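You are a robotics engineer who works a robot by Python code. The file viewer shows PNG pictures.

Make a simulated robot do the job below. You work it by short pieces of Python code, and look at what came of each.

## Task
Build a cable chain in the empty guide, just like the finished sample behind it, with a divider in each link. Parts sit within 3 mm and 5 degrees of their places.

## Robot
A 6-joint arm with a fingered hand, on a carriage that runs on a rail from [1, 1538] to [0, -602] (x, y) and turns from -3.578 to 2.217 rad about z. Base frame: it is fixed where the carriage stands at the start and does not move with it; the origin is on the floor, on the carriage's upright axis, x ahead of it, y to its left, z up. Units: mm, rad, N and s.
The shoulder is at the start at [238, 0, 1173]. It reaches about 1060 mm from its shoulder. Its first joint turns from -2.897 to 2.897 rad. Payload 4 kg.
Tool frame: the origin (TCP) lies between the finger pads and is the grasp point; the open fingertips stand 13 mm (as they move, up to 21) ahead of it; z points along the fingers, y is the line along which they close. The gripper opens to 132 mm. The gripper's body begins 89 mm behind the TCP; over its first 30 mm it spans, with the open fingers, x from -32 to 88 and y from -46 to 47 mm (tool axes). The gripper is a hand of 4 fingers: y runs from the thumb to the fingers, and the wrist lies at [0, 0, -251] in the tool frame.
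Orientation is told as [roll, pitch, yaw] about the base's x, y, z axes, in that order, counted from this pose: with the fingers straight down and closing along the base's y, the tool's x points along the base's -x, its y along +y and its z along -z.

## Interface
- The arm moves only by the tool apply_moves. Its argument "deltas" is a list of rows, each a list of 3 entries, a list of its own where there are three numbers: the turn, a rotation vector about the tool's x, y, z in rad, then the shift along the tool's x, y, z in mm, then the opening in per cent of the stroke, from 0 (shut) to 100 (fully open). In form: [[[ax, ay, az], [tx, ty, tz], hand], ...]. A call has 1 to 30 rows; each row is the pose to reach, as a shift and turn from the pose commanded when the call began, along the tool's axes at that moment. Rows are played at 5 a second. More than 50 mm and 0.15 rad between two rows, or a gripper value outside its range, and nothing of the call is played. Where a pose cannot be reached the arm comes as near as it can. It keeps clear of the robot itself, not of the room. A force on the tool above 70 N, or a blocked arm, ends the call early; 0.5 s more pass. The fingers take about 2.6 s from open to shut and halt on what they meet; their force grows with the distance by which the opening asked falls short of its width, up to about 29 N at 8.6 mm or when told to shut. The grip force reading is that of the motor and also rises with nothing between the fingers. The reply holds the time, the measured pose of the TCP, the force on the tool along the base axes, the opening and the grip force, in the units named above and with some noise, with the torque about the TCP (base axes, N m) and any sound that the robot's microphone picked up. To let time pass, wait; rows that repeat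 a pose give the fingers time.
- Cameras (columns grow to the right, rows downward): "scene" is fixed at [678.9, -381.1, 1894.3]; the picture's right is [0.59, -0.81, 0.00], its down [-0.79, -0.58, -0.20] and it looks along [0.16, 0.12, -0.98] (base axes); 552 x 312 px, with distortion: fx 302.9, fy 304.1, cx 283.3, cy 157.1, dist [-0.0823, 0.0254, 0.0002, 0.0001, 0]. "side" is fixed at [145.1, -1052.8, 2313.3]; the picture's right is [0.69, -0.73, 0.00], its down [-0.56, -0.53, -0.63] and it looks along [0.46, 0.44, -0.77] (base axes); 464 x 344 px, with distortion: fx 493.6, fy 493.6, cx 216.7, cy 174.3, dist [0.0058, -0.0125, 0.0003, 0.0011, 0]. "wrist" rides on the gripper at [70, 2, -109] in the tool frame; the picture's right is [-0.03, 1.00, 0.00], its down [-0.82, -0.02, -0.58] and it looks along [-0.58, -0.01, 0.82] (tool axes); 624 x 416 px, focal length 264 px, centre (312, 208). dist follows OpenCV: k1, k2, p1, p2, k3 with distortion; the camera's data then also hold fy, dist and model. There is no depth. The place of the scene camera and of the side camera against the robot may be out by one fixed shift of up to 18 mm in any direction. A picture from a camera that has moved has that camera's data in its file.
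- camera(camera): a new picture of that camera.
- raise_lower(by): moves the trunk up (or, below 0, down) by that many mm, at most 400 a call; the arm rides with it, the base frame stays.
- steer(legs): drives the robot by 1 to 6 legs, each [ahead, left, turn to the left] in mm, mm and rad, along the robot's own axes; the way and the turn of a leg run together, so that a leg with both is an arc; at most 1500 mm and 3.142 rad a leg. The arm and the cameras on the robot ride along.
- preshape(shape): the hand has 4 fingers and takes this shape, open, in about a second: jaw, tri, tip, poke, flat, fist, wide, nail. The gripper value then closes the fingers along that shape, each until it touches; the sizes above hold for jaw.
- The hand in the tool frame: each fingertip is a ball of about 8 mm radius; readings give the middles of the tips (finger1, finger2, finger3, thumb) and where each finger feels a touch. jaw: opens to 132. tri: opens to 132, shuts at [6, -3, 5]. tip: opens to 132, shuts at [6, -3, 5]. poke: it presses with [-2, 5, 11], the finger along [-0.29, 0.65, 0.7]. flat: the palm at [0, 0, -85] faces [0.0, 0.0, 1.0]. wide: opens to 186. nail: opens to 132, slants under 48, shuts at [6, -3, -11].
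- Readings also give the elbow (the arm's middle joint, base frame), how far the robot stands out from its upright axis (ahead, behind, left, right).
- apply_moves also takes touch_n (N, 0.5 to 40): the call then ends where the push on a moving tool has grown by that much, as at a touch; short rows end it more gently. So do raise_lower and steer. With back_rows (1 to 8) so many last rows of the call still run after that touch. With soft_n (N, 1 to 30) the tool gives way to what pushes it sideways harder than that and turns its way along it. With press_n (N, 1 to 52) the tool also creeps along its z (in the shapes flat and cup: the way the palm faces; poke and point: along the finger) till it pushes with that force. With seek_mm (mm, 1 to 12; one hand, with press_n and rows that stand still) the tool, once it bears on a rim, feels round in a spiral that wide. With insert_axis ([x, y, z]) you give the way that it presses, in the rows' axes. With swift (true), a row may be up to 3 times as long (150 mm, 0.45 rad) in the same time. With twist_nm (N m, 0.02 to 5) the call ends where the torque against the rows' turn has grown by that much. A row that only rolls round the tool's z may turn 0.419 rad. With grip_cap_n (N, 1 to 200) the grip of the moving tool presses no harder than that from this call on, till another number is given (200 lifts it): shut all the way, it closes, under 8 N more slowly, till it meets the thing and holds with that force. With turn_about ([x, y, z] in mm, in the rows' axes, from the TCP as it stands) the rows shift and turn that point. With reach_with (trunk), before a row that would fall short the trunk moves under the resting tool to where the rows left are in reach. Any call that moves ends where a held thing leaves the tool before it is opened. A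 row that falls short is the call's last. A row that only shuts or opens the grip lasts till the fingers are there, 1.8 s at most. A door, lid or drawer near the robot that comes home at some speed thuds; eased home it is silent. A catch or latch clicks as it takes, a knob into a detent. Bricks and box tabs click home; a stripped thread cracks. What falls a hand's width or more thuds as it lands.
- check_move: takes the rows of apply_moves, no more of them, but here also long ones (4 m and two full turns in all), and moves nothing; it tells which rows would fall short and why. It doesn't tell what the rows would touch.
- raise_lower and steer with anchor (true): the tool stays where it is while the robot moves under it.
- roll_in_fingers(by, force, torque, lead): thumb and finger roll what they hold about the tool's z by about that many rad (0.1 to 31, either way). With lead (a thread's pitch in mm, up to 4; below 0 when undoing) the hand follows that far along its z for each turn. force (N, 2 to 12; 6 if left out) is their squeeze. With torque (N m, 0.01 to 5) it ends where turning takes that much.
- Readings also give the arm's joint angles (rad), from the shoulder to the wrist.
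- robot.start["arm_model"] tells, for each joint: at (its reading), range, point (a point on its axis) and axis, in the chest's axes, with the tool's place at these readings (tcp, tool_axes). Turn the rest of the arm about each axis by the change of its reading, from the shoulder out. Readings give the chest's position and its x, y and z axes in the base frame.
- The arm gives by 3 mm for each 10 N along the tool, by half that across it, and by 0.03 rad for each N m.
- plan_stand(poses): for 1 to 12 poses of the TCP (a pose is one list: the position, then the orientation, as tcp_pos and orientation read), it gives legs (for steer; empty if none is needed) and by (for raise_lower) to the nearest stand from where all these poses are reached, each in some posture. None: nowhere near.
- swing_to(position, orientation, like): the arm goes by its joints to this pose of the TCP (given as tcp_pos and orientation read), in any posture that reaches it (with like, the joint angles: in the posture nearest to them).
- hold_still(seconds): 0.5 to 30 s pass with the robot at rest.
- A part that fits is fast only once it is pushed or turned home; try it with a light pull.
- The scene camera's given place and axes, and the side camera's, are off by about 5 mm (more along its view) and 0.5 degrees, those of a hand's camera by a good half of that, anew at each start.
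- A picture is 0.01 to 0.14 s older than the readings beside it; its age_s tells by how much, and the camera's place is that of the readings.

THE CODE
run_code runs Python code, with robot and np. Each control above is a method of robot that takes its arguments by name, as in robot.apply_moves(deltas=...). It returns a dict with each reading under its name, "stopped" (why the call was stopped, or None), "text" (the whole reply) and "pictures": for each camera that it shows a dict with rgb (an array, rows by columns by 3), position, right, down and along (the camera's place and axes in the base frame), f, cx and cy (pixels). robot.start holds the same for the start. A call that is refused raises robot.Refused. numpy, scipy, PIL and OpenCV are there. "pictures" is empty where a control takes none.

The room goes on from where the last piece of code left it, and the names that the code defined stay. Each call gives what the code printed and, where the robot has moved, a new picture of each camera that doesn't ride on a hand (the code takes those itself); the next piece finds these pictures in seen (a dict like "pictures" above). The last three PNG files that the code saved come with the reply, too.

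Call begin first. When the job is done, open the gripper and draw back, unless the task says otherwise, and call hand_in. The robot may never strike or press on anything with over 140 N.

Request:
begin()

```text
The code runs in /workdir/runs/start0.
clock: 0.0
tcp_pos: [499.6, -414.6, 1171.3]
orientation: [0.001, -0.001, -0.001]
contact_force: [0.1, 0.5, 0.0]
moment: [0.0, 0.02, -0.02]
grip_width: 131.6
finger_force: 0.1
shape: jaw
fingertips: [[17.1, 73.9, 5.5], [-17.0, 73.9, 5.0], [-16.5, -74.3, 5.0], [17.4, -74.2, 5.2]]
joint angles: [1.005, 0.25, 0.0, 1.836, 0.0, 1.056, -2.576]
elbow: [316.1, -123.7, 1575.4]
trunk travel left (down, up): [-488.0, 140.0]
robot x, y, heading: [3.6, -4.4, -0.001]
stands out: [559.0, 300.0, 1768.0, 832.0]
chest position: [237.5, 0.3, 1173.7]
chest axes: [[1.0, 0.0, 0.0], [0.0, 1.0, 0.0], [0.0, 0.0, 1.0]]
at 0 s; pictures: scene, side
```

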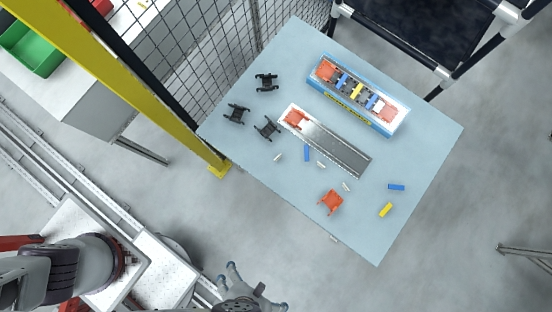

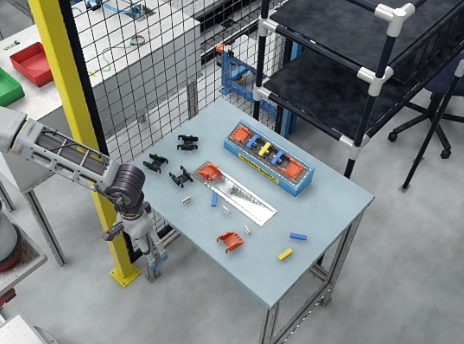

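```python
import cv2, numpy as np
from PIL import Image
print({k:v for k,v in robot.start.items() if k not in ('pictures',)})
for n,p in robot.start['pictures'].items():
    print(n,{k:v for k,v in p.items() if k!='rgb'})
s=robot.start['pictures']['scene']['rgb']
Image.fromarray(s[10:280,180:480]).resize((1200,1080),Image.LANCZOS).save('a.png')
s=robot.start['pictures']['side']['rgb']
Image.fromarray(s[90:320,110:390]).resize((1260,1035),Image.LANCZOS).save('b.png')
```

```text
{'stopped': None, 'text': 'clock: 0.0\ntcp_pos: [499.6, -414.6, 1171.3]\norientation: [0.001, -0.001, -0.001]\ncontact_force: [0.1, 0.5, 0.0]\nmoment: [0.0, 0.02, -0.02]\ngrip_width: 131.6\nfinger_force: 0.1\nshape: jaw\nfingertips: [[17.1, 73.9, 5.5], [-17.0, 73.9, 5.0], [-16.5, -74.3, 5.0], [17.4, -74.2, 5.2]]\njoint angles: [1.005, 0.25, 0.0, 1.836, 0.0, 1.056, -2.576]\nelbow: [316.1, -123.7, 1575.4]\ntrunk travel left (down, up): [-488.0, 140.0]\nrobot x, y, heading: [3.6, -4.4, -0.001]\nstands out: [559.0, 300.0, 1768.0, 832.0]\nchest position: [237.5, 0.3, 1173.7]\nchest axes: [[1.0, 0.0, 0.0], [0.0, 1.0, 0.0], [0.0, 0.0, 1.0]]', 'clock': 0.0, 'tcp_pos': [499.6, -414.6, 1171.3], 'orientation': [0.001, -0.001, -0.001], 'contact_force': [0.1, 0.5, 0.0], 'moment': [0.0, 0.02, -0.02], 'grip_width': 131.6, 'finger_force': 0.1, 'shape': 'jaw', 'fingertips': [[17.1, 73.9, 5.5], [-17.0, 73.9, 5.0], [-16.5, -74.3, 5.0], [17.4, -74.2, 5.2]], 'joint angles': [1.005, 0.25, 0.0, 1.836, 0.0, 1.056, -2.576], 'elbow': [316.1, -123.7, 1575.4], 'trunk travel left (down, up)': [-488.0, 140.0], 'robot x, y, heading': [3.6, -4.4, -0.001], 'stands out': [559.0, 300.0, 1768.0, 832.0], 'chest position': [237.5, 0.3, 1173.7], 'chest axes': [[1.0, 0.0, 0.0], [0.0, 1.0, 0.0], [0.0, 0.0, 1.0]], 'arm_model': {'at': [1.00601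, 0.25045, 0.0, 1.83609, 0.0, 1.05505, -2.5768], 'range': [[-2.86234, 2.86234], [-1.46608, 2.05949], [0.0, 0.0], [0.03491, 2.56563], [-2.86234, 2.86234], [-2.00713, 2.00713], [-3.00197, 3.00197]], 'point': [[0.0, 0.0, -162.5], [0.0, 0.0, 0.0], [16.9, -26.6, 123.2], [77.0, -121.5, 400.8], [143.6, -226.6, 376.3], [262.6, -414.5, 250.2], [262.6, -414.5, 180.2]], 'axis': [[0.0, 0.0, -1.0], [0.8447, 0.5352, 0.0], [0.0, 0.0, 0.0], [0.8447, 0.5352, 0.0], [0.4656, -0.7349, -0.4932], [0.8447, 0.5352, 0.0], [-0.0001, 0.0, -1.0]], 'slides': [False, False, False, False, False, False, False], 'tcp': [262.6, -414.5, -1.1], 'tool_axes': [[-1.0, 0.0, 0.0001], [0.0, 1.0, 0.0], [-0.0001, 0.0, -1.0]]}}
scene {'position': array([ 678.9, -381.1, 1894.3]), 'right': array([ 0.5901, -0.8073,  0.    ]), 'down': array([-0.791 , -0.5782, -0.2001]), 'along': array([ 0.1615,  0.1181, -0.9798]), 'f': 302.9, 'cx': 283.3, 'cy': 157.1, 'fy': 304.1, 'dist': array([-0.0823,  0.0254,  0.0002,  0.0001,  0.    ]), 'model': 'radial', 'age_s': 0.09}
wrist {'position': array([ 432.1, -413.4, 1279. ]), 'right': array([0.0247, 0.9997, 0.0025]), 'down': array([ 0.8164, -0.0216,  0.5771]), 'along': array([ 0.5769, -0.0122, -0.8167]), 'f': 264.0, 'cx': 312.0, 'cy': 208.0, 'age_s': 0.093}
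side {'position': array([  145.1, -1052.8,  2313.3]), 'right': array([ 0.6883, -0.7254,  0.    ]), 'down': array([-0.561 , -0.5323, -0.6339]), 'along': array([ 0.4599,  0.4363, -0.7734]), 'f': 493.6, 'cx': 216.7, 'cy': 174.3, 'fy': 493.6, 'dist': array([ 0.0058, -0.0125,  0.0003,  0.0011,  0.    ]), 'model': 'radial', 'age_s': 0.088}
at 0 s; pictures: a.png, b.png
```

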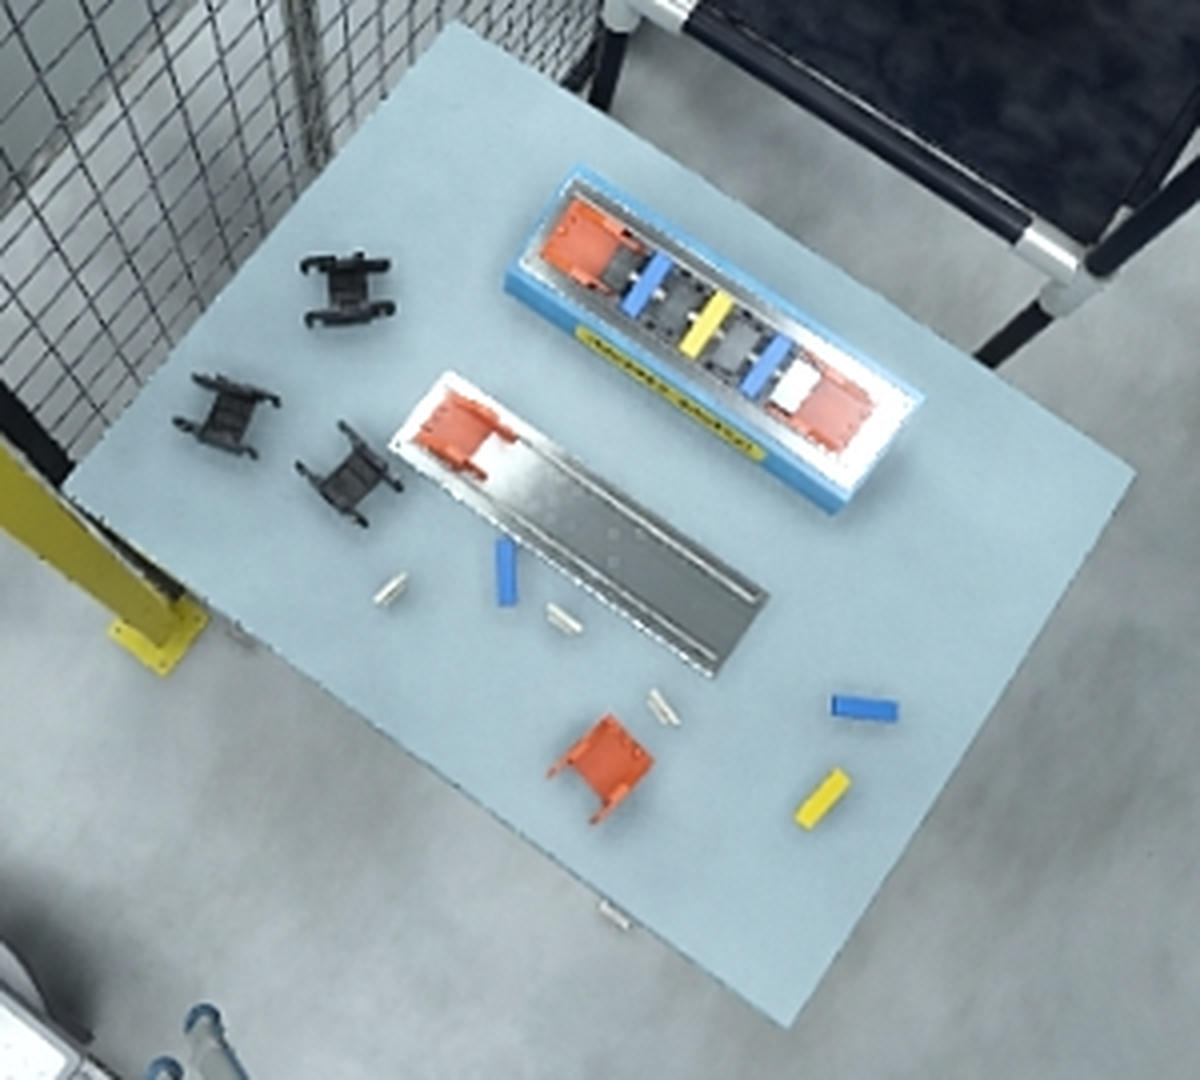

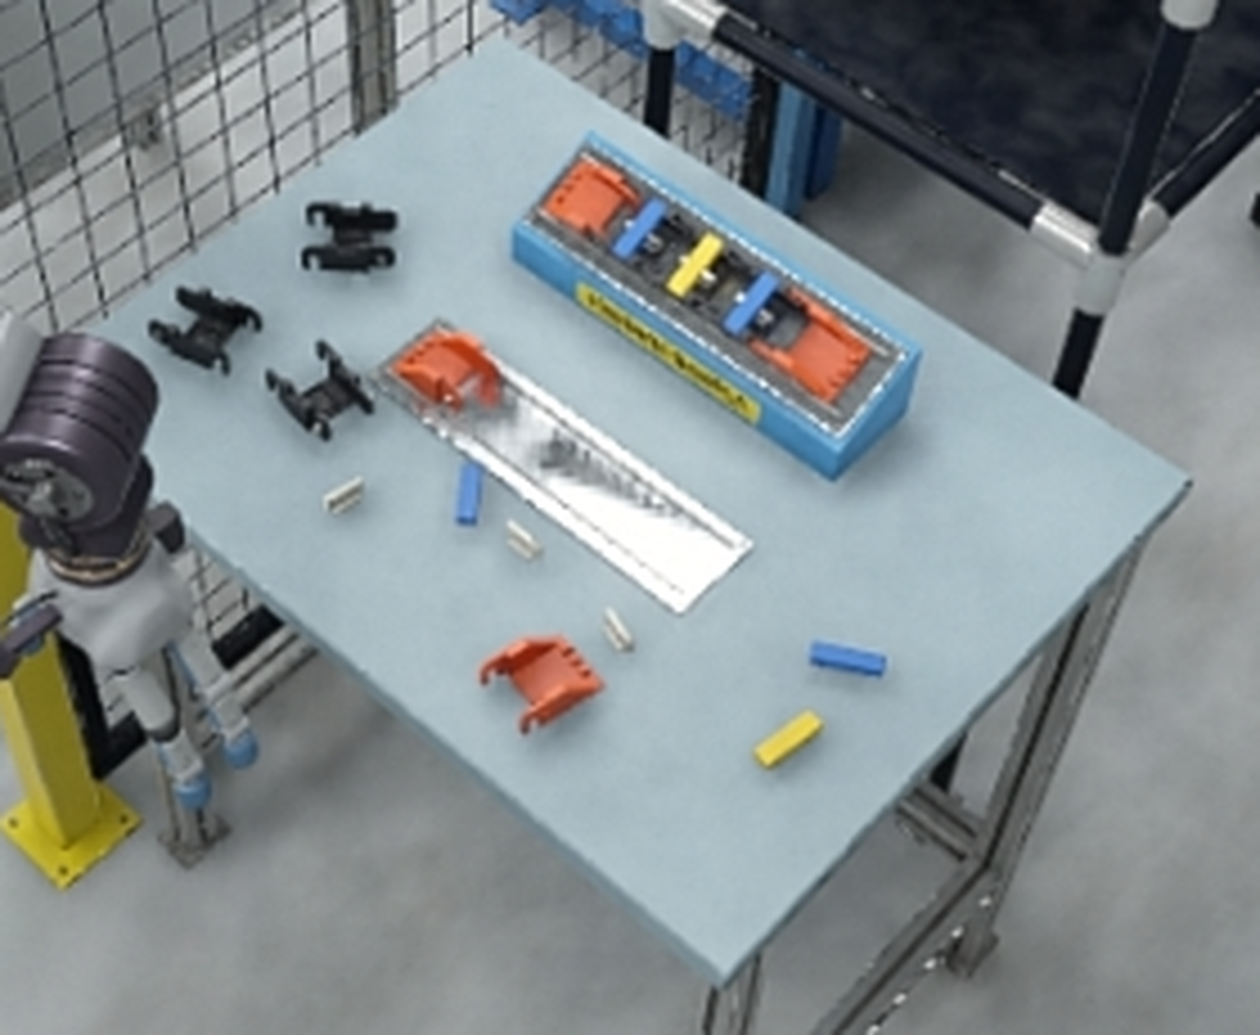

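```python
from scipy.spatial.transform import Rotation as Rot
np.set_printoptions(precision=2,suppress=True,linewidth=150)
def ray(p,u,v):
    f=p['f']; fy=p.get('fy',f)
    K=np.array([[f,0,p['cx']],[0,fy,p['cy']],[0,0,1.]])
    d=p.get('dist',None)
    if d is not None:
        x,y=cv2.undistortPoints(np.array([[[u,v]]],float),K,np.array(d,float))[0,0]
    else:
        x,y=(u-p['cx'])/f,(v-p['cy'])/fy
    r=x*np.array(p['right'])+y*np.array(p['down'])+np.array(p['along'])
    return np.array(p['position'],float),r/np.linalg.norm(r)
def onz(p,u,v,z):
    o,r=ray(p,u,v); return o+r*(z-o[2])/r[2]
def tri(obs):
    A=np.zeros((3,3));b=np.zeros(3);rs=[]
    for p,u,v in obs:
        o,r=ray(p,u,v);M=np.eye(3)-np.outer(r,r);A+=M;b+=M@o;rs.append((o,M))
    X=np.linalg.solve(A,b)
    return X,[round(float(np.linalg.norm(M@(X-o))),2) for o,M in rs]
def proj(p,X):
    X=np.atleast_2d(np.array(X,float))-p['position']
    x=X@p['right'];y=X@p['down'];z=X@p['along']
    x=x/z;y=y/z
    d=p.get('dist',None)
    if d is not None:
        r2=x*x+y*y;k=1+d[0]*r2+d[1]*r2*r2
        x,y=x*k+2*d[2]*x*y+d[3]*(r2+2*x*x),y*k+d[2]*(r2+2*y*y)+2*d[3]*x*y
    return np.stack([x*p['f']+p['cx'],y*p.get('fy',p['f'])+p['cy']],1)
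sc=robot.start['pictures']['scene'];sd=robot.start['pictures']['side']
A=lambda x,y:(sc,180+x/4-.5,10+y/4-.5)
B=lambda x,y:(sd,110+x/4.5-.5,90+y/4.5-.5)
pts={'tc_far_left':((452,20),(497,35)),'tc_far_right':((1137,472),(1192,480)),'tc_near_right':((787,1027),(722,975)),
'guide_r_far':((770,595),(753,543)),'guide_r_near':((712,678),(680,612)),'guide_l_far':((450,370),(440,320)),'guide_l_near':((388,445),(370,378)),
'yellow':((822,798),(788,738)),'blue1':((865,708),(848,657)),'blue2':((507,572),(469,492)),'div1':((391,590),(343,495)),'div2':((564,619),(523,538)),'div3':((664,707),(618,630)),
'orange':((608,762),(548,685)),'l1':((348,290),(350,238)),'l2':((230,413),(207,332)),'l3':((350,478),(320,395)),'sy':((707,323),(697,264)),'sb1':((647,285),(640,228)),'sb2':((767,366),(752,302)),
'box_top_r_far':((925,398),(920,348)),'box_top_l_far':((580,167),(590,132))}
for k,(a,b) in pts.items(): print(k,*tri([A(*a),B(*b)]))
Image.fromarray(robot.start['pictures']['wrist']['rgb']).resize((1248,832),Image.LANCZOS).save('w.png')
```

```text
tc_far_left [1321.23   44.11  875.69] [0.27, 0.27]
tc_far_right [1328.08 -724.3   862.73] [1.53, 1.53]
tc_near_right [ 735.45 -719.83  863.  ] [1.01, 1.01]
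guide_r_far [1026.46 -509.03  874.33] [1.8, 1.8]
guide_r_near [ 937.47 -508.29  872.73] [2.43, 2.43]
guide_l_far [1029.55 -163.48  867.46] [0.07, 0.07]
guide_l_near [ 943.51 -160.67  861.59] [2.65, 2.65]
yellow [ 906.95 -639.14  875.  ] [1.76, 1.76]
blue1 [ 992.51 -628.5   875.95] [2.14, 2.14]
blue2 [ 907.03 -313.47  877.84] [1.25, 1.25]
div1 [ 835.34 -242.37  878.19] [1.12, 1.12]
div2 [ 902.18 -376.59  880.21] [1.59, 1.59]
div3 [ 890.25 -487.38  878.92] [1.06, 1.06]
orange [ 825.81 -475.81  863.19] [0.15, 0.15]
l1 [1033.41  -48.03  882.31] [1.09, 1.09]
l2 [880.5  -29.49 870.1 ] [0.49, 0.49]
l3 [ 894.27 -154.41  878.04] [1.12, 1.12]
sy [1159.65 -331.62  961.1 ] [1.58, 1.58]
sb1 [1156.35 -272.68  963.94] [1.25, 1.25]
sb2 [1155.86 -392.42  964.44] [1.54, 1.54]
box_top_r_far [1218.8  -515.21  952.3 ] [1.93, 1.93]
box_top_l_far [1214.29 -165.55  962.14] [1.08, 1.08]
at 0 s; pictures: w.png
```

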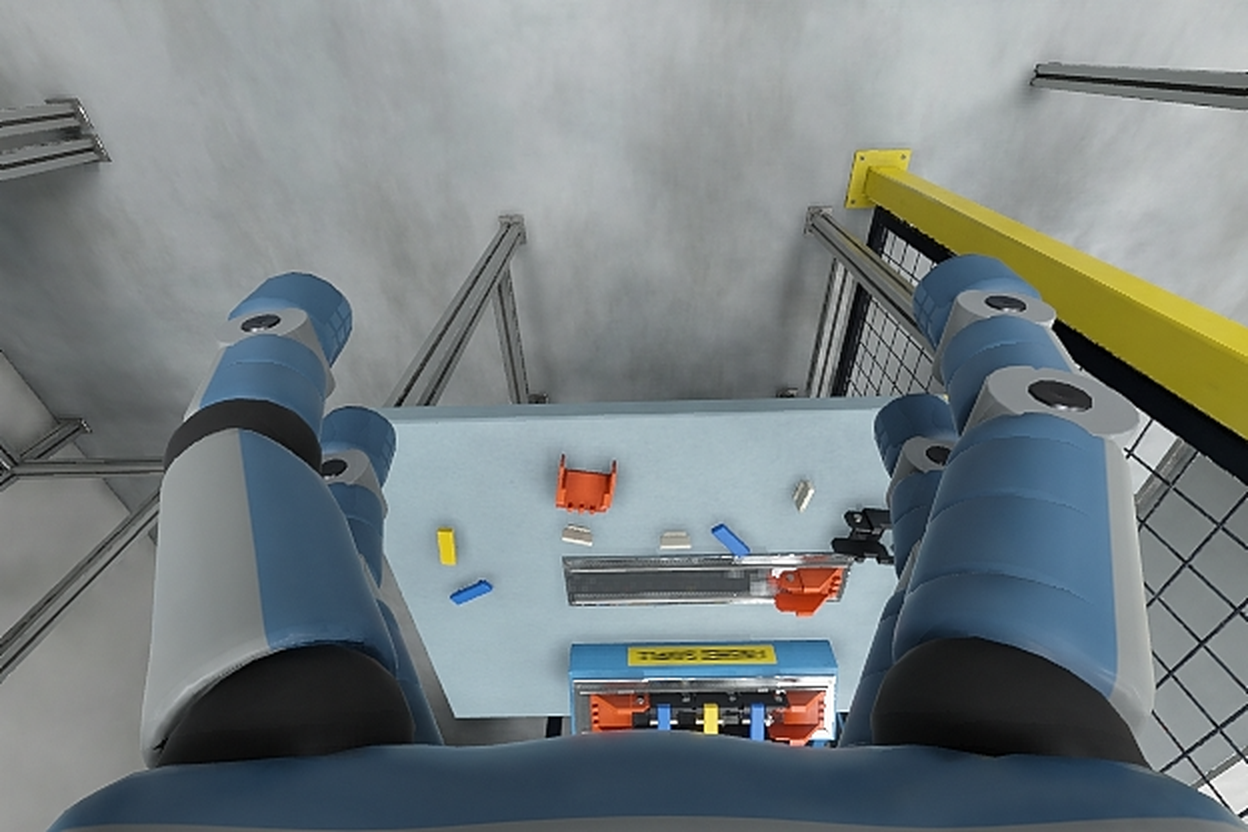

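```python
R0=np.diag([-1.,1,-1])
def Rof(o): return Rot.from_euler('xyz',o).as_matrix()@R0
def oof(R): return Rot.from_matrix(R@R0.T).as_euler('xyz')
print(onz(sc,500,250,0), onz(sc,218,168,0))
r=robot.steer(legs=[[0,-330,0]],anchor=True)
print(r['text'])
for i in range(4):
    r=robot.hold_still(seconds=0.5); print(r['tcp_pos'],r['orientation'],r['contact_force'])
```

```text
[ 1314.55 -1596.92     0.  ] [689.12 140.99   0.  ]
clock: 7.2
tcp_pos: [500.3, -412.4, 1172.3]
orientation: [0.001, -0.001, -0.001]
contact_force: [0.4, -0.5, 0.1]
moment: [0.03, -0.02, 0.0]
grip_width: 131.6
finger_force: 0.0
shape: jaw
fingertips: [[17.1, 73.9, 5.5], [-17.0, 73.9, 5.0], [-16.5, -74.3, 5.0], [17.4, -74.2, 5.2]]
joint angles: [0.309, -0.239, 0.0, 2.386, 0.0, 0.995, -1.88]
elbow: [179.7, -309.7, 1594.0]
trunk travel left (down, up): [-488.0, 140.0]
robot x, y, heading: [0.6, -328.7, -0.004]
stands out: [557.0, 300.0, 2097.0, 503.0]
chest position: [238.5, -328.7, 1172.7]
chest axes: [[1.0, 0.0, 0.0], [0.0, 1.0, 0.0], [0.0, 0.0, 1.0]]
[500.3, -412.6, 1172.2] [0.001, -0.001, -0.001] [0.7, 0.1, 0.1]
[500.3, -412.6, 1172.2] [0.001, -0.001, -0.001] [-0.4, -0.2, 0.1]
[500.3, -412.6, 1172.2] [0.001, -0.001, -0.001] [0.0, 0.0, 0.2]
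[500.3, -412.6, 1172.2] [0.001, -0.001, -0.001] [0.1, -0.1, 1.0]
at 9 s; pictures: scene, side
```

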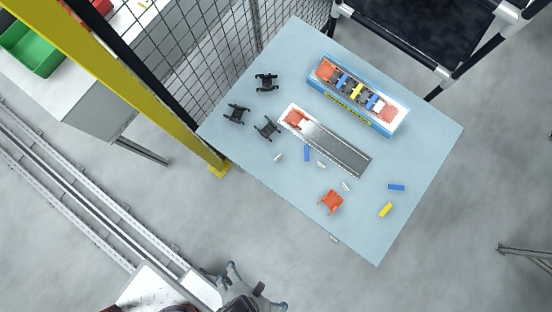

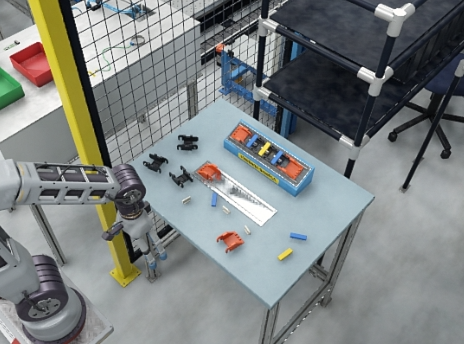

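```python
S={'r':r,'hand':100.0}
LOG=[]
def upd(r):
    S['r']=r; S['p']=np.array(r['tcp_pos'],float); S['R']=Rof(r['orientation']); return r
upd(r); S['cp']=S['p'].copy(); S['cR']=S['R'].copy()
def sync():
    S['cp']=S['p'].copy(); S['cR']=S['R'].copy()
def brief(r):
    print('t',r['clock'],'p',r['tcp_pos'],'o',r['orientation'],'F',r['contact_force'],'M',r['moment'],'w',r['grip_width'],'ff',r['finger_force'],'stop',r['stopped'])
    known=('clock','tcp_pos','orientation','contact_force','moment','grip_width','finger_force','shape','fingertips','joint angles','elbow','trunk travel','robot x','stands out','chest p','chest a')
    for l in r['text'].split('\n'):
        if not l.startswith(known): print('   >',l)
def mkrows(poses,hands,p0=None,Rc=None):
    p0=S['cp'] if p0 is None else p0; Rc=S['cR'] if Rc is None else Rc
    return [[Rot.from_matrix(Rc.T@R).as_rotvec().tolist(),(Rc.T@(np.array(p)-p0)).tolist(),float(h)] for (p,R),h in zip(poses,hands)]
def interp(p0,Ra,p1,Rb,step=40,astep=0.12):
    rv=Rot.from_matrix(Ra.T@Rb).as_rotvec()
    n=max(1,int(np.ceil(np.linalg.norm(p1-p0)/step-1e-6)),int(np.ceil(np.linalg.norm(rv)/astep-1e-6)))
    return [(p0+(p1-p0)*k/n,Ra@Rot.from_rotvec(rv*k/n).as_matrix()) for k in range(1,n+1)]
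def goto(p=None,o=None,hand=None,step=40,astep=0.12,hold=0,quiet=False,R=None,check=True,**kw):
    p=S['cp'].copy() if p is None else np.array(p,float)
    R=(S['cR'] if o is None else Rof(o)) if R is None else R
    if hand is not None: S['hand']=hand
    poses=interp(S['cp'],S['cR'],p,R,step,astep); poses+= [poses[-1]]*hold
    while poses:
        ch=poses[:30]; poses=poses[30:]
        r=robot.apply_moves(deltas=mkrows(ch,[S['hand']]*len(ch)),**kw); upd(r)
        if r['stopped'] or 'press_n' in kw or 'soft_n' in kw:
            sync()
            if r['stopped']: break
        else:
            S['cp'],S['cR']=ch[-1][0].copy(),ch[-1][1].copy()
    if not quiet or r['stopped']: brief(r)
    return r
def chk(p,o):
    r=robot.check_move(deltas=mkrows([(np.array(p,float),Rof(o))],[S['hand']])); print(r['text']); return r
PICS={}
def snap(name=None,scale=2,save=True,crop=None):
    p=robot.camera(camera='wrist')['pictures']['wrist']
    p['tcp']=S['p'].copy(); p['R']=S['R'].copy()
    if name:
        PICS[name]=p
        if save: show(p,name,scale,crop)
    return p
def show(p,name,scale=2,crop=None,gamma=1.0):
    im=p['rgb']
    if crop: im=im[crop[1]:crop[3],crop[0]:crop[2]]
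    if gamma!=1: im=(255*(im/255.)**gamma).astype(np.uint8)
    Image.fromarray(im).resize((int(im.shape[1]*scale),int(im.shape[0]*scale)),Image.LANCZOS).save(name+'.png')
chk([850,-335,1050],[0,0,0]); chk([1030,-335,1050],[0,0,0]); chk([1080,-335,1030],[0,-0.3,0])
```

```text
every row is in reach
fingertips at the last pose, as now bent (base frame): [[832.0, -261.0, 1044.0], [868.0, -261.0, 1044.0], [868.0, -409.0, 1044.0], [832.0, -409.0, 1044.0]]
every row is in reach
fingertips at the last pose, as now bent (base frame): [[1012.0, -261.0, 1044.0], [1048.0, -261.0, 1044.0], [1048.0, -409.0, 1044.0], [1012.0, -409.0, 1044.0]]
every row is in reach
fingertips at the last pose, as now bent (base frame): [[1064.0, -261.0, 1018.0], [1098.0, -261.0, 1029.0], [1099.0, -409.0, 1029.0], [1064.0, -409.0, 1019.0]]
at 9 s; pictures: scene, side
```

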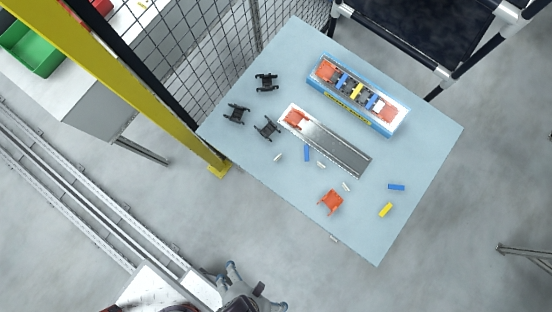

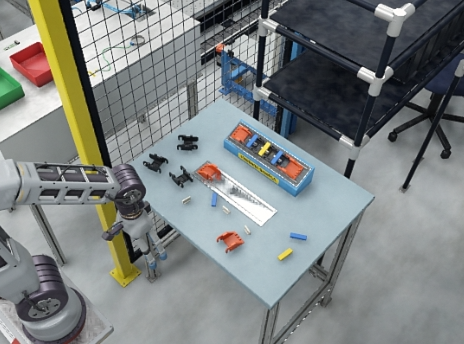

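```python
goto([880,-335,1060],[0,0,0],hold=2); snap('v1')
goto([1110,-335,1030],[0,-0.3,0],hold=2); snap('v2')
print(S['r']['joint angles'],S['r']['chest position'])
```

```text
t 12.0 p [879.3, -336.5, 1059.4] o [0.001, 0.001, -0.001] F [-0.1, 0.1, 0.8] M [-0.01, 0.01, 0.02] w 131.6 ff 0.1 stop None
   > mean force: [0.71, 0.07, 0.59]
   > joints allow a turn about the tool's z of: [4.538, -1.396]
t 14.2 p [1109.5, -335.8, 1028.5] o [-0.002, -0.302, 0.003] F [-0.3, -0.6, 0.0] M [-0.01, 0.01, -0.01] w 131.6 ff 0.1 stop None
   > mean force: [-0.06, 0.4, 0.59]
   > joints allow a turn about the tool's z of: [4.538, -1.396]
[0.005, 1.33, 0.0, 0.258, -0.002, 1.251, -1.576] [238.5, -328.7, 1172.7]
at 14 s; pictures: scene, side, v1.png, v2.png
```

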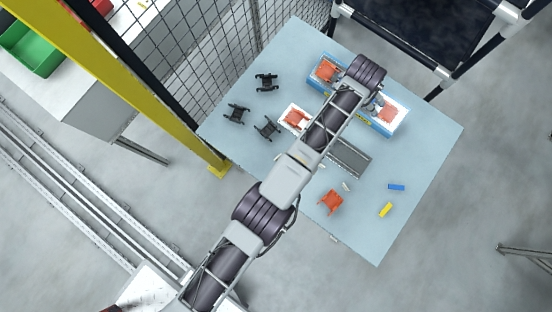

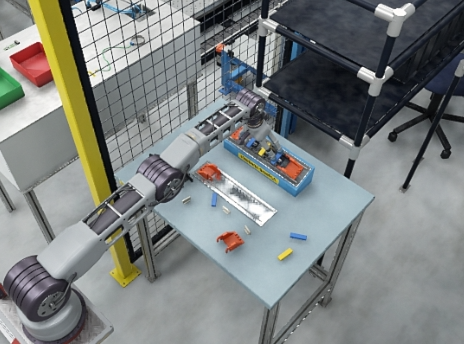

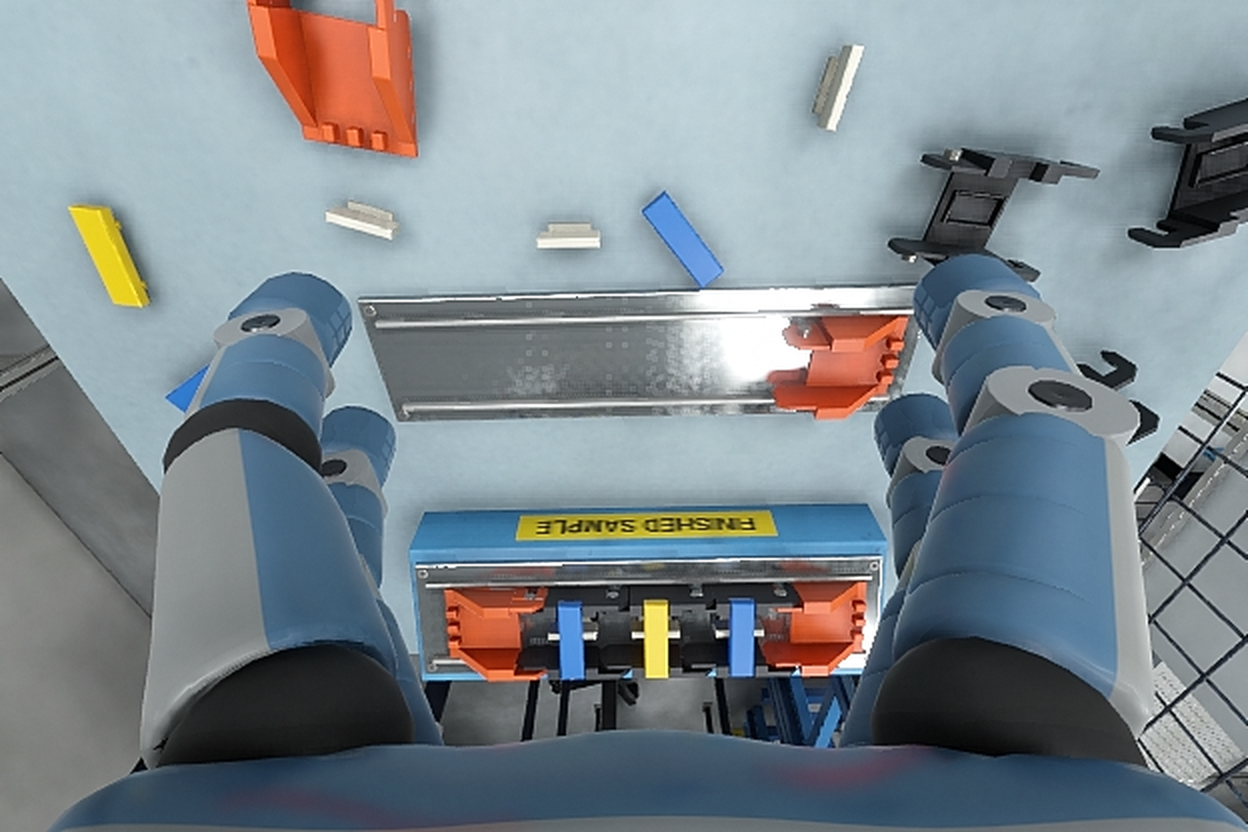

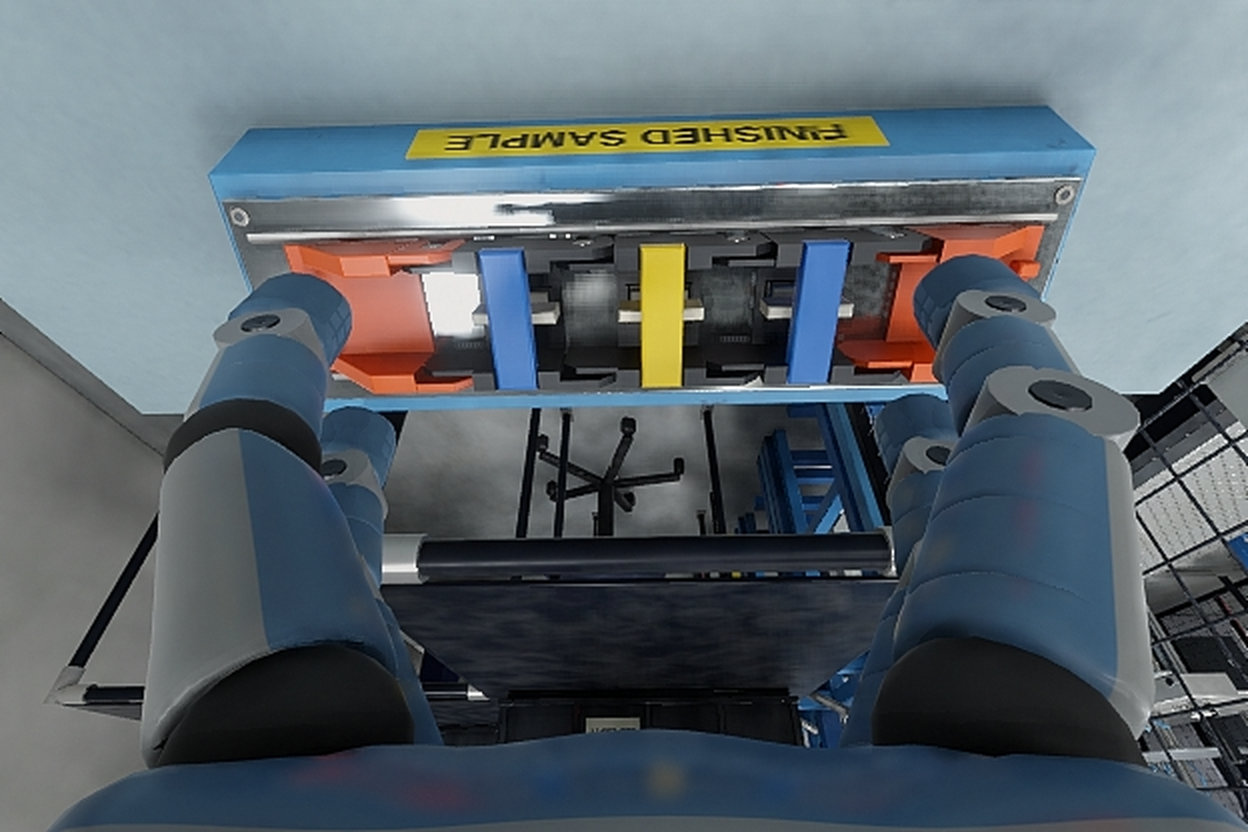

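```python
def W(n,x,y,s=2,c=(0,0)): return (PICS[n],c[0]+(x+.5)/s-.5,c[1]+(y+.5)/s-.5)
for a,b in [((644,601),(640,244)),((668,601),(685,244)),((644,677),(641,386)),((424,573),(239,216)),((875,565),(1065,194)),((425,513),(247,129)),((867,504),(1047,105))]:
    print(*tri([W('v1',*a),W('v2',*b)]))
goto([950,-335,1060],[0,0,0],quiet=True)
goto(None,[0,0,-1.6],quiet=True,astep=0.14)
goto(None,[0,0,-np.pi],astep=0.14)
def Rt(yaw,tilt_axis=None,ang=0):
    R=Rof([0,0,yaw])
    if tilt_axis is not None: R=Rot.from_rotvec(np.array(tilt_axis,float)*ang).as_matrix()@R
    return R
print(Rt(-np.pi,[0,1,0],-0.6))
chk([1160,-335,1030],oof(Rt(-np.pi,[0,1,0],-0.6)))
```

```text
[1129.23 -327.87  938.8 ] [1.17, 1.17]
[1130.21 -310.97  938.23] [1.11, 1.11]
[1179.76 -328.45  965.52] [0.8, 0.8]
[1127.61 -489.95  914.27] [1.49, 1.49]
[1131.63 -154.31  908.49] [0.61, 0.61]
[1116.25 -502.09  863.45] [1.27, 1.27]
[1118.63 -144.68  857.93] [0.85, 0.85]
t 21.4 p [950.0, -335.1, 1057.7] o [-0.002, -0.004, 3.141] F [-0.2, 0.8, -0.1] M [-0.02, -0.01, 0.02] w 131.6 ff 0.2 stop None
   > joints allow a turn about the tool's z of: [1.396, -4.538]
[[ 0.83  0.    0.56]
 [ 0.   -1.    0.  ]
 [ 0.56  0.   -0.83]]
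every row is in reach
fingertips at the last pose, as now bent (base frame): [[1177.0, -409.0, 1035.0], [1148.0, -409.0, 1014.0], [1148.0, -261.0, 1014.0], [1177.0, -261.0, 1034.0]]
at 21 s; pictures: scene, side
```

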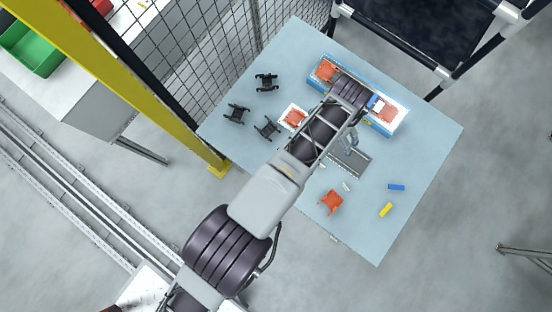

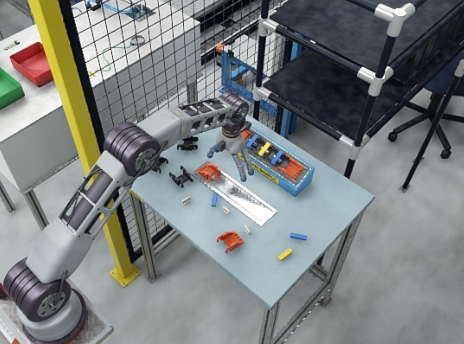

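```python
Rtop=Rt(-np.pi,[0,1,0],-0.6)
goto([1150,-335,1020],R=Rtop,hold=2); snap('s1')
goto([1150,-260,1020],R=Rtop,hold=2); snap('s2')
goto([1150,-410,1020],R=Rtop,hold=2); snap('s3')
```

```text
t 23.1 p [1149.4, -334.3, 1018.6] o [0.006, 0.599, 3.14] F [0.2, -0.3, -0.5] M [0.02, 0.02, 0.02] w 131.6 ff 0.1 stop None
   > mean force: [1.14, 0.22, -0.2]
   > joints allow a turn about the tool's z of: [1.396, -4.538]
t 24.2 p [1149.5, -259.8, 1019.0] o [0.006, 0.601, 3.142] F [1.0, 0.7, 0.1] M [-0.01, 0.01, -0.01] w 131.6 ff 0.1 stop None
   > mean force: [-0.08, 0.32, 0.0]
   > joints allow a turn about the tool's z of: [1.222, -4.712]
t 25.7 p [1149.1, -410.2, 1019.2] o [0.006, 0.601, 3.142] F [-0.1, 0.3, -0.3] M [-0.01, 0.0, 0.02] w 131.6 ff 0.2 stop None
   > mean force: [0.29, -1.02, -0.06]
   > joints allow a turn about the tool's z of: [1.571, -4.363]
at 26 s; pictures: scene, side, s1.png, s2.png, s3.png
```

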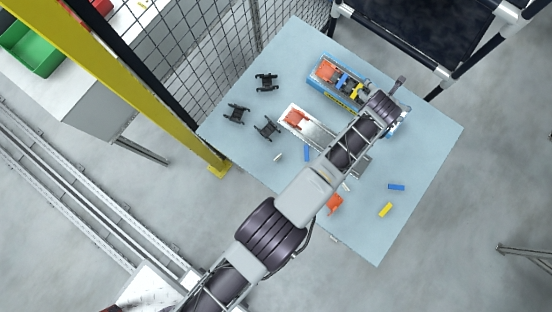

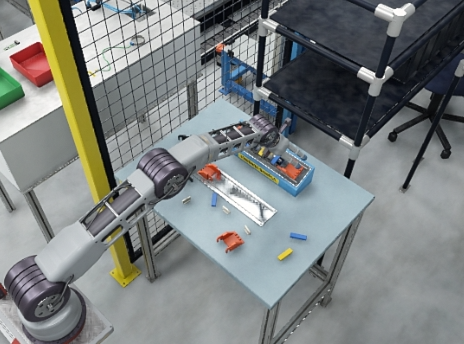

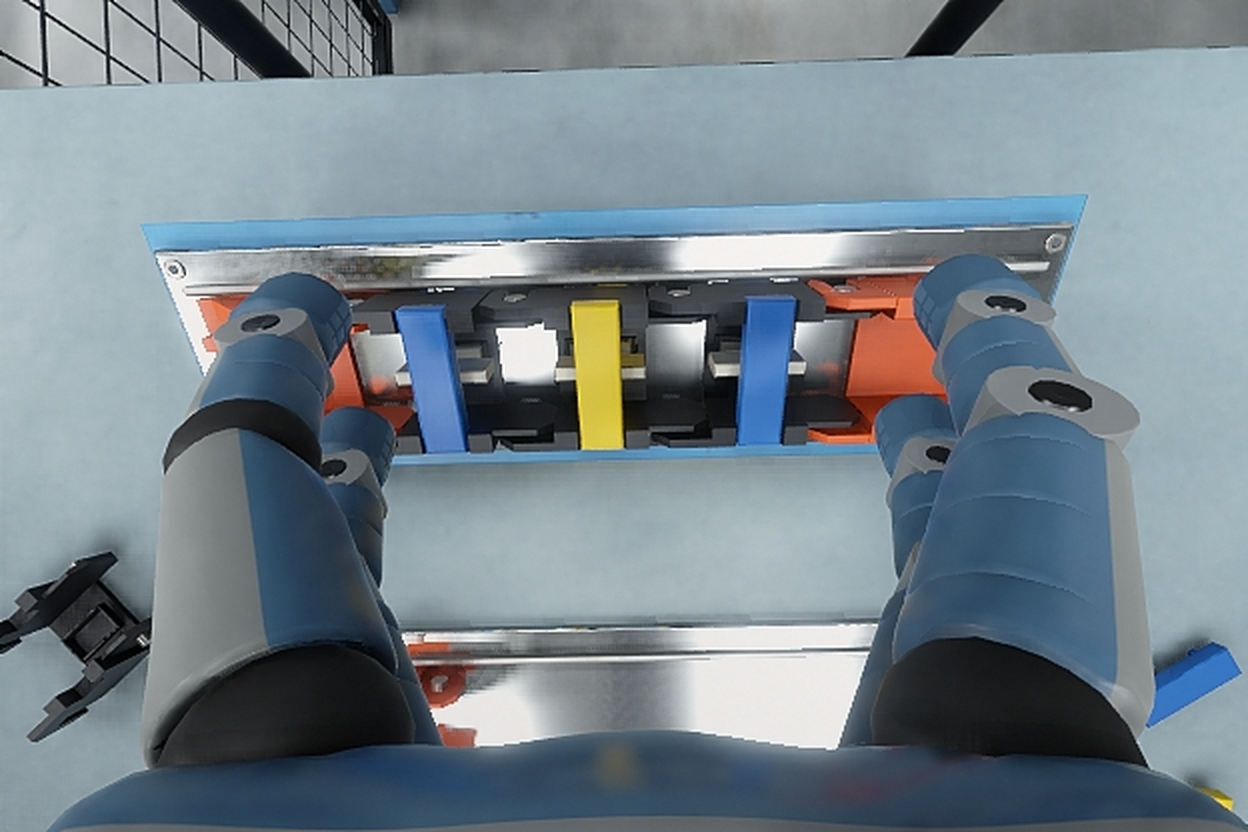

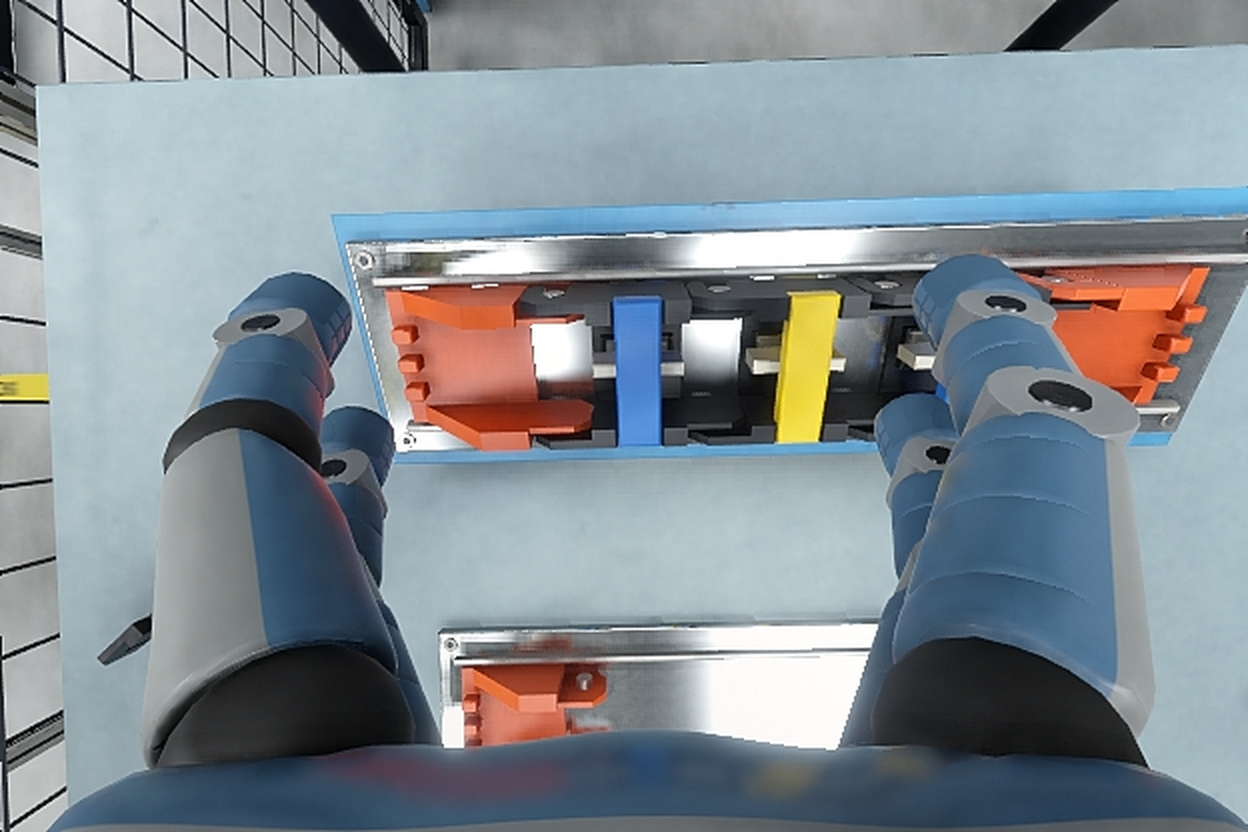

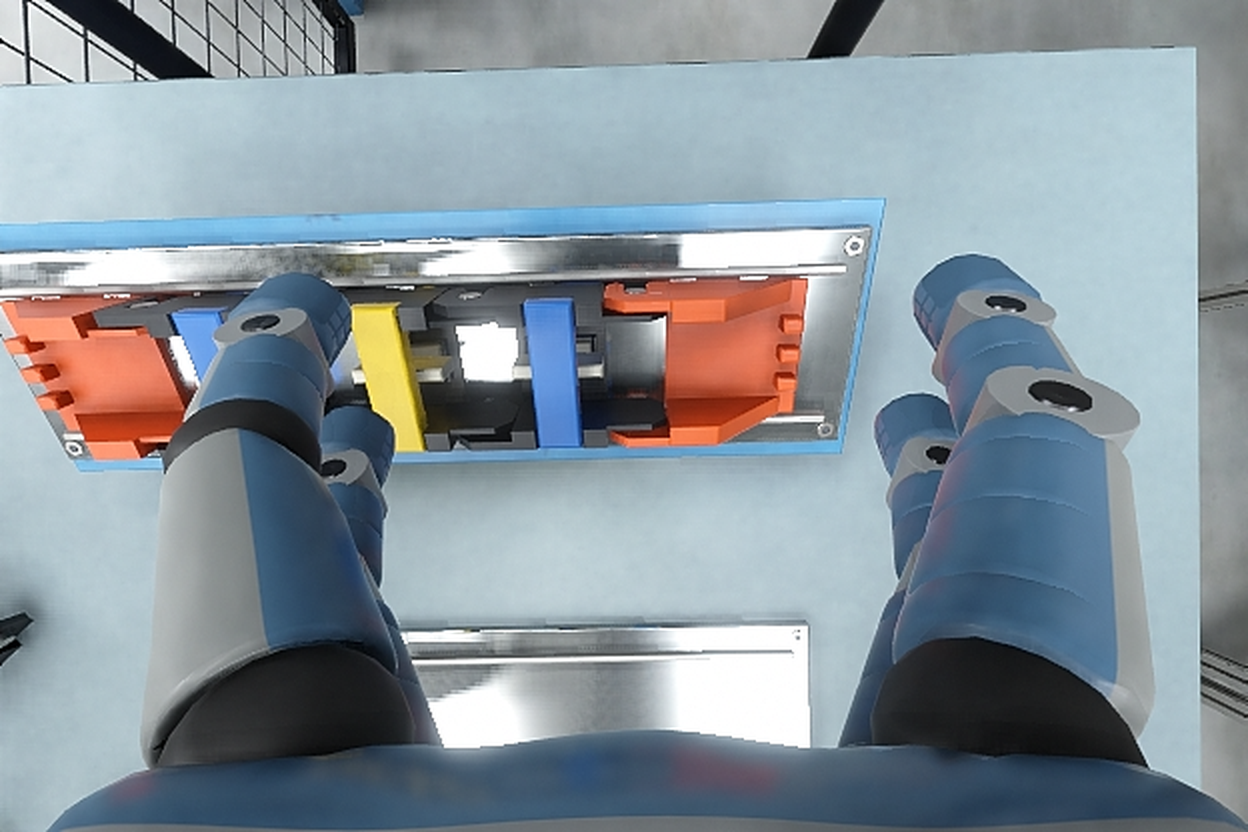

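```python
show(PICS['s1'],'a',5,(170,125,450,240),0.6)
show(PICS['s2'],'b',5,(180,125,460,240),0.6)
show(PICS['v2'],'c',4,(130,100,480,210),0.6)
for a,b in [((572,301),(790,294)),((619,300),(839,292)),((581,450),(776,443)),((623,449),(819,442)),((175,269),(364,260))]:
    print(*tri([W('s1',*a),W('s2',*b)]))
```

```text
[1183.56 -316.13  963.37] [0.42, 0.42]
[1183.39 -332.44  964.64] [0.27, 0.27]
[1130.48 -315.98  942.83] [0.1, 0.1]
[1130.53 -332.27  943.43] [0.11, 0.11]
[1205.41 -157.55  939.9 ] [0.1, 0.1]
at 26 s; pictures: a.png, b.png, c.png
```

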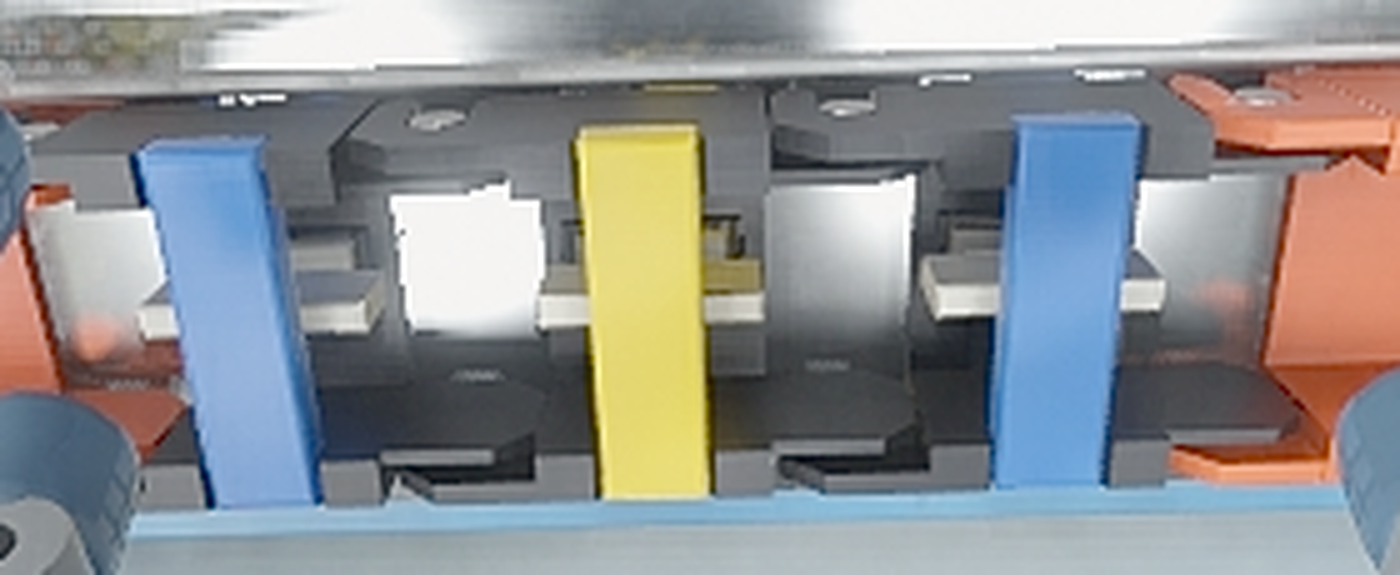

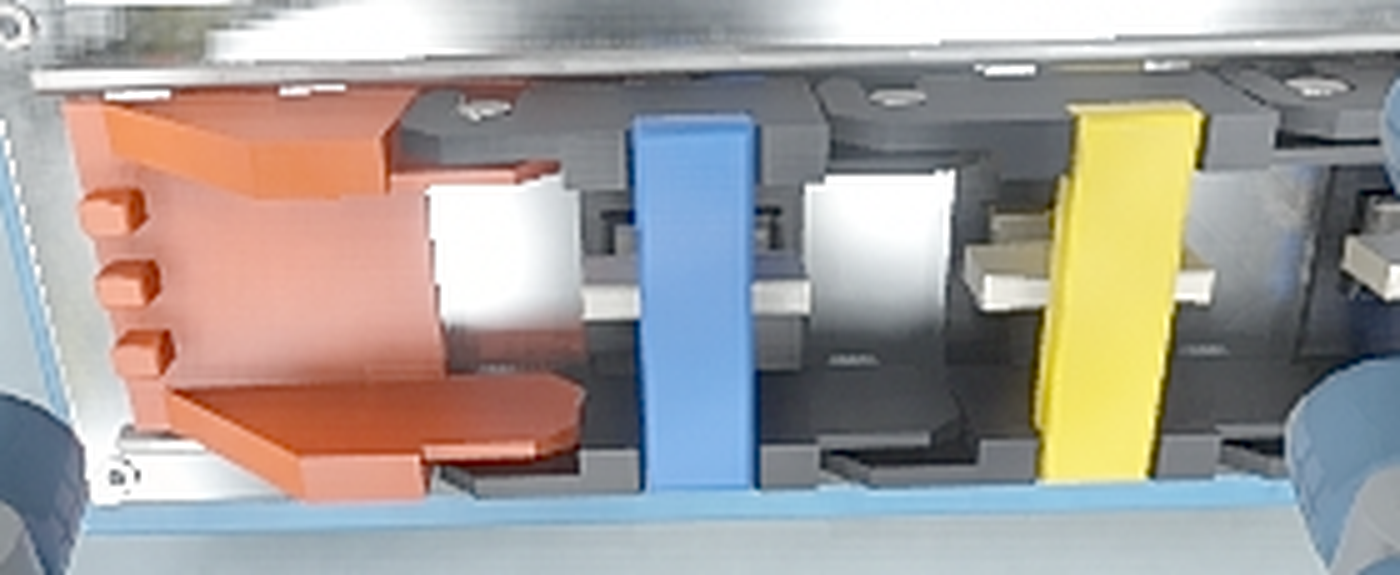

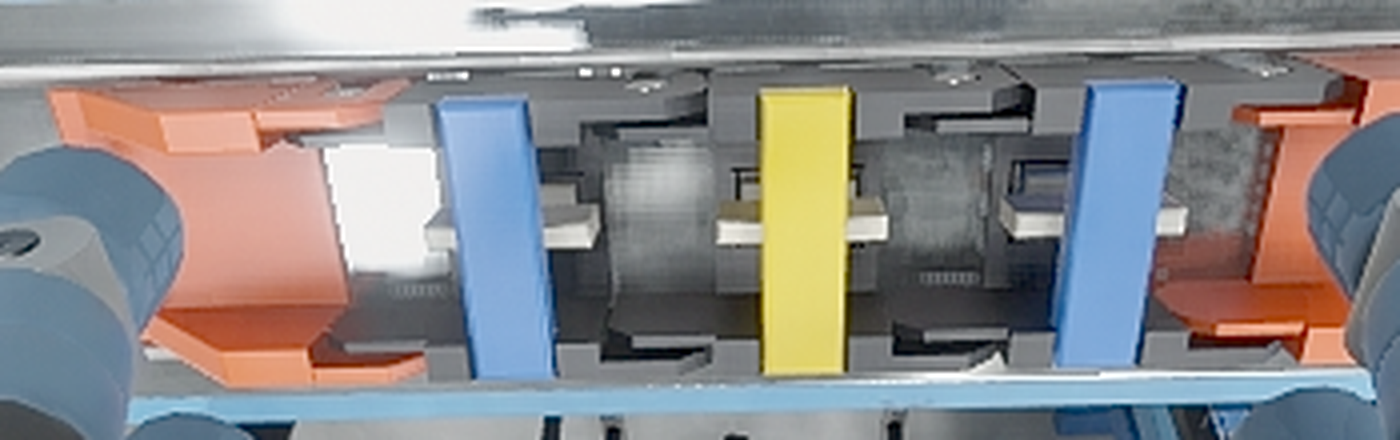

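```python
Rn=Rt(-np.pi,[0,1,0],-1.0)
goto([1140,-385,1020],R=Rn,quiet=True)
for i,y in enumerate([-385,-325,-265]):
    goto([1140,y,997],R=Rn,hold=2,quiet=True); p=snap('n%d'%i,save=False); show(p,'n%d'%i,4,(160,110,470,290),0.65)
brief(S['r'])
```

```text
t 30.3 p [1141.6, -271.8, 995.5] o [-0.006, 0.902, 3.139] F [-1.4, 0.3, -0.8] M [0.04, 0.01, 0.01] w 131.6 ff 0.0 stop None
   > mean force: [-0.21, 0.39, 0.15]
   > joints allow a turn about the tool's z of: [3.316, -3.142]
at 30 s; pictures: scene, side, n0.png, n1.png, n2.png
```

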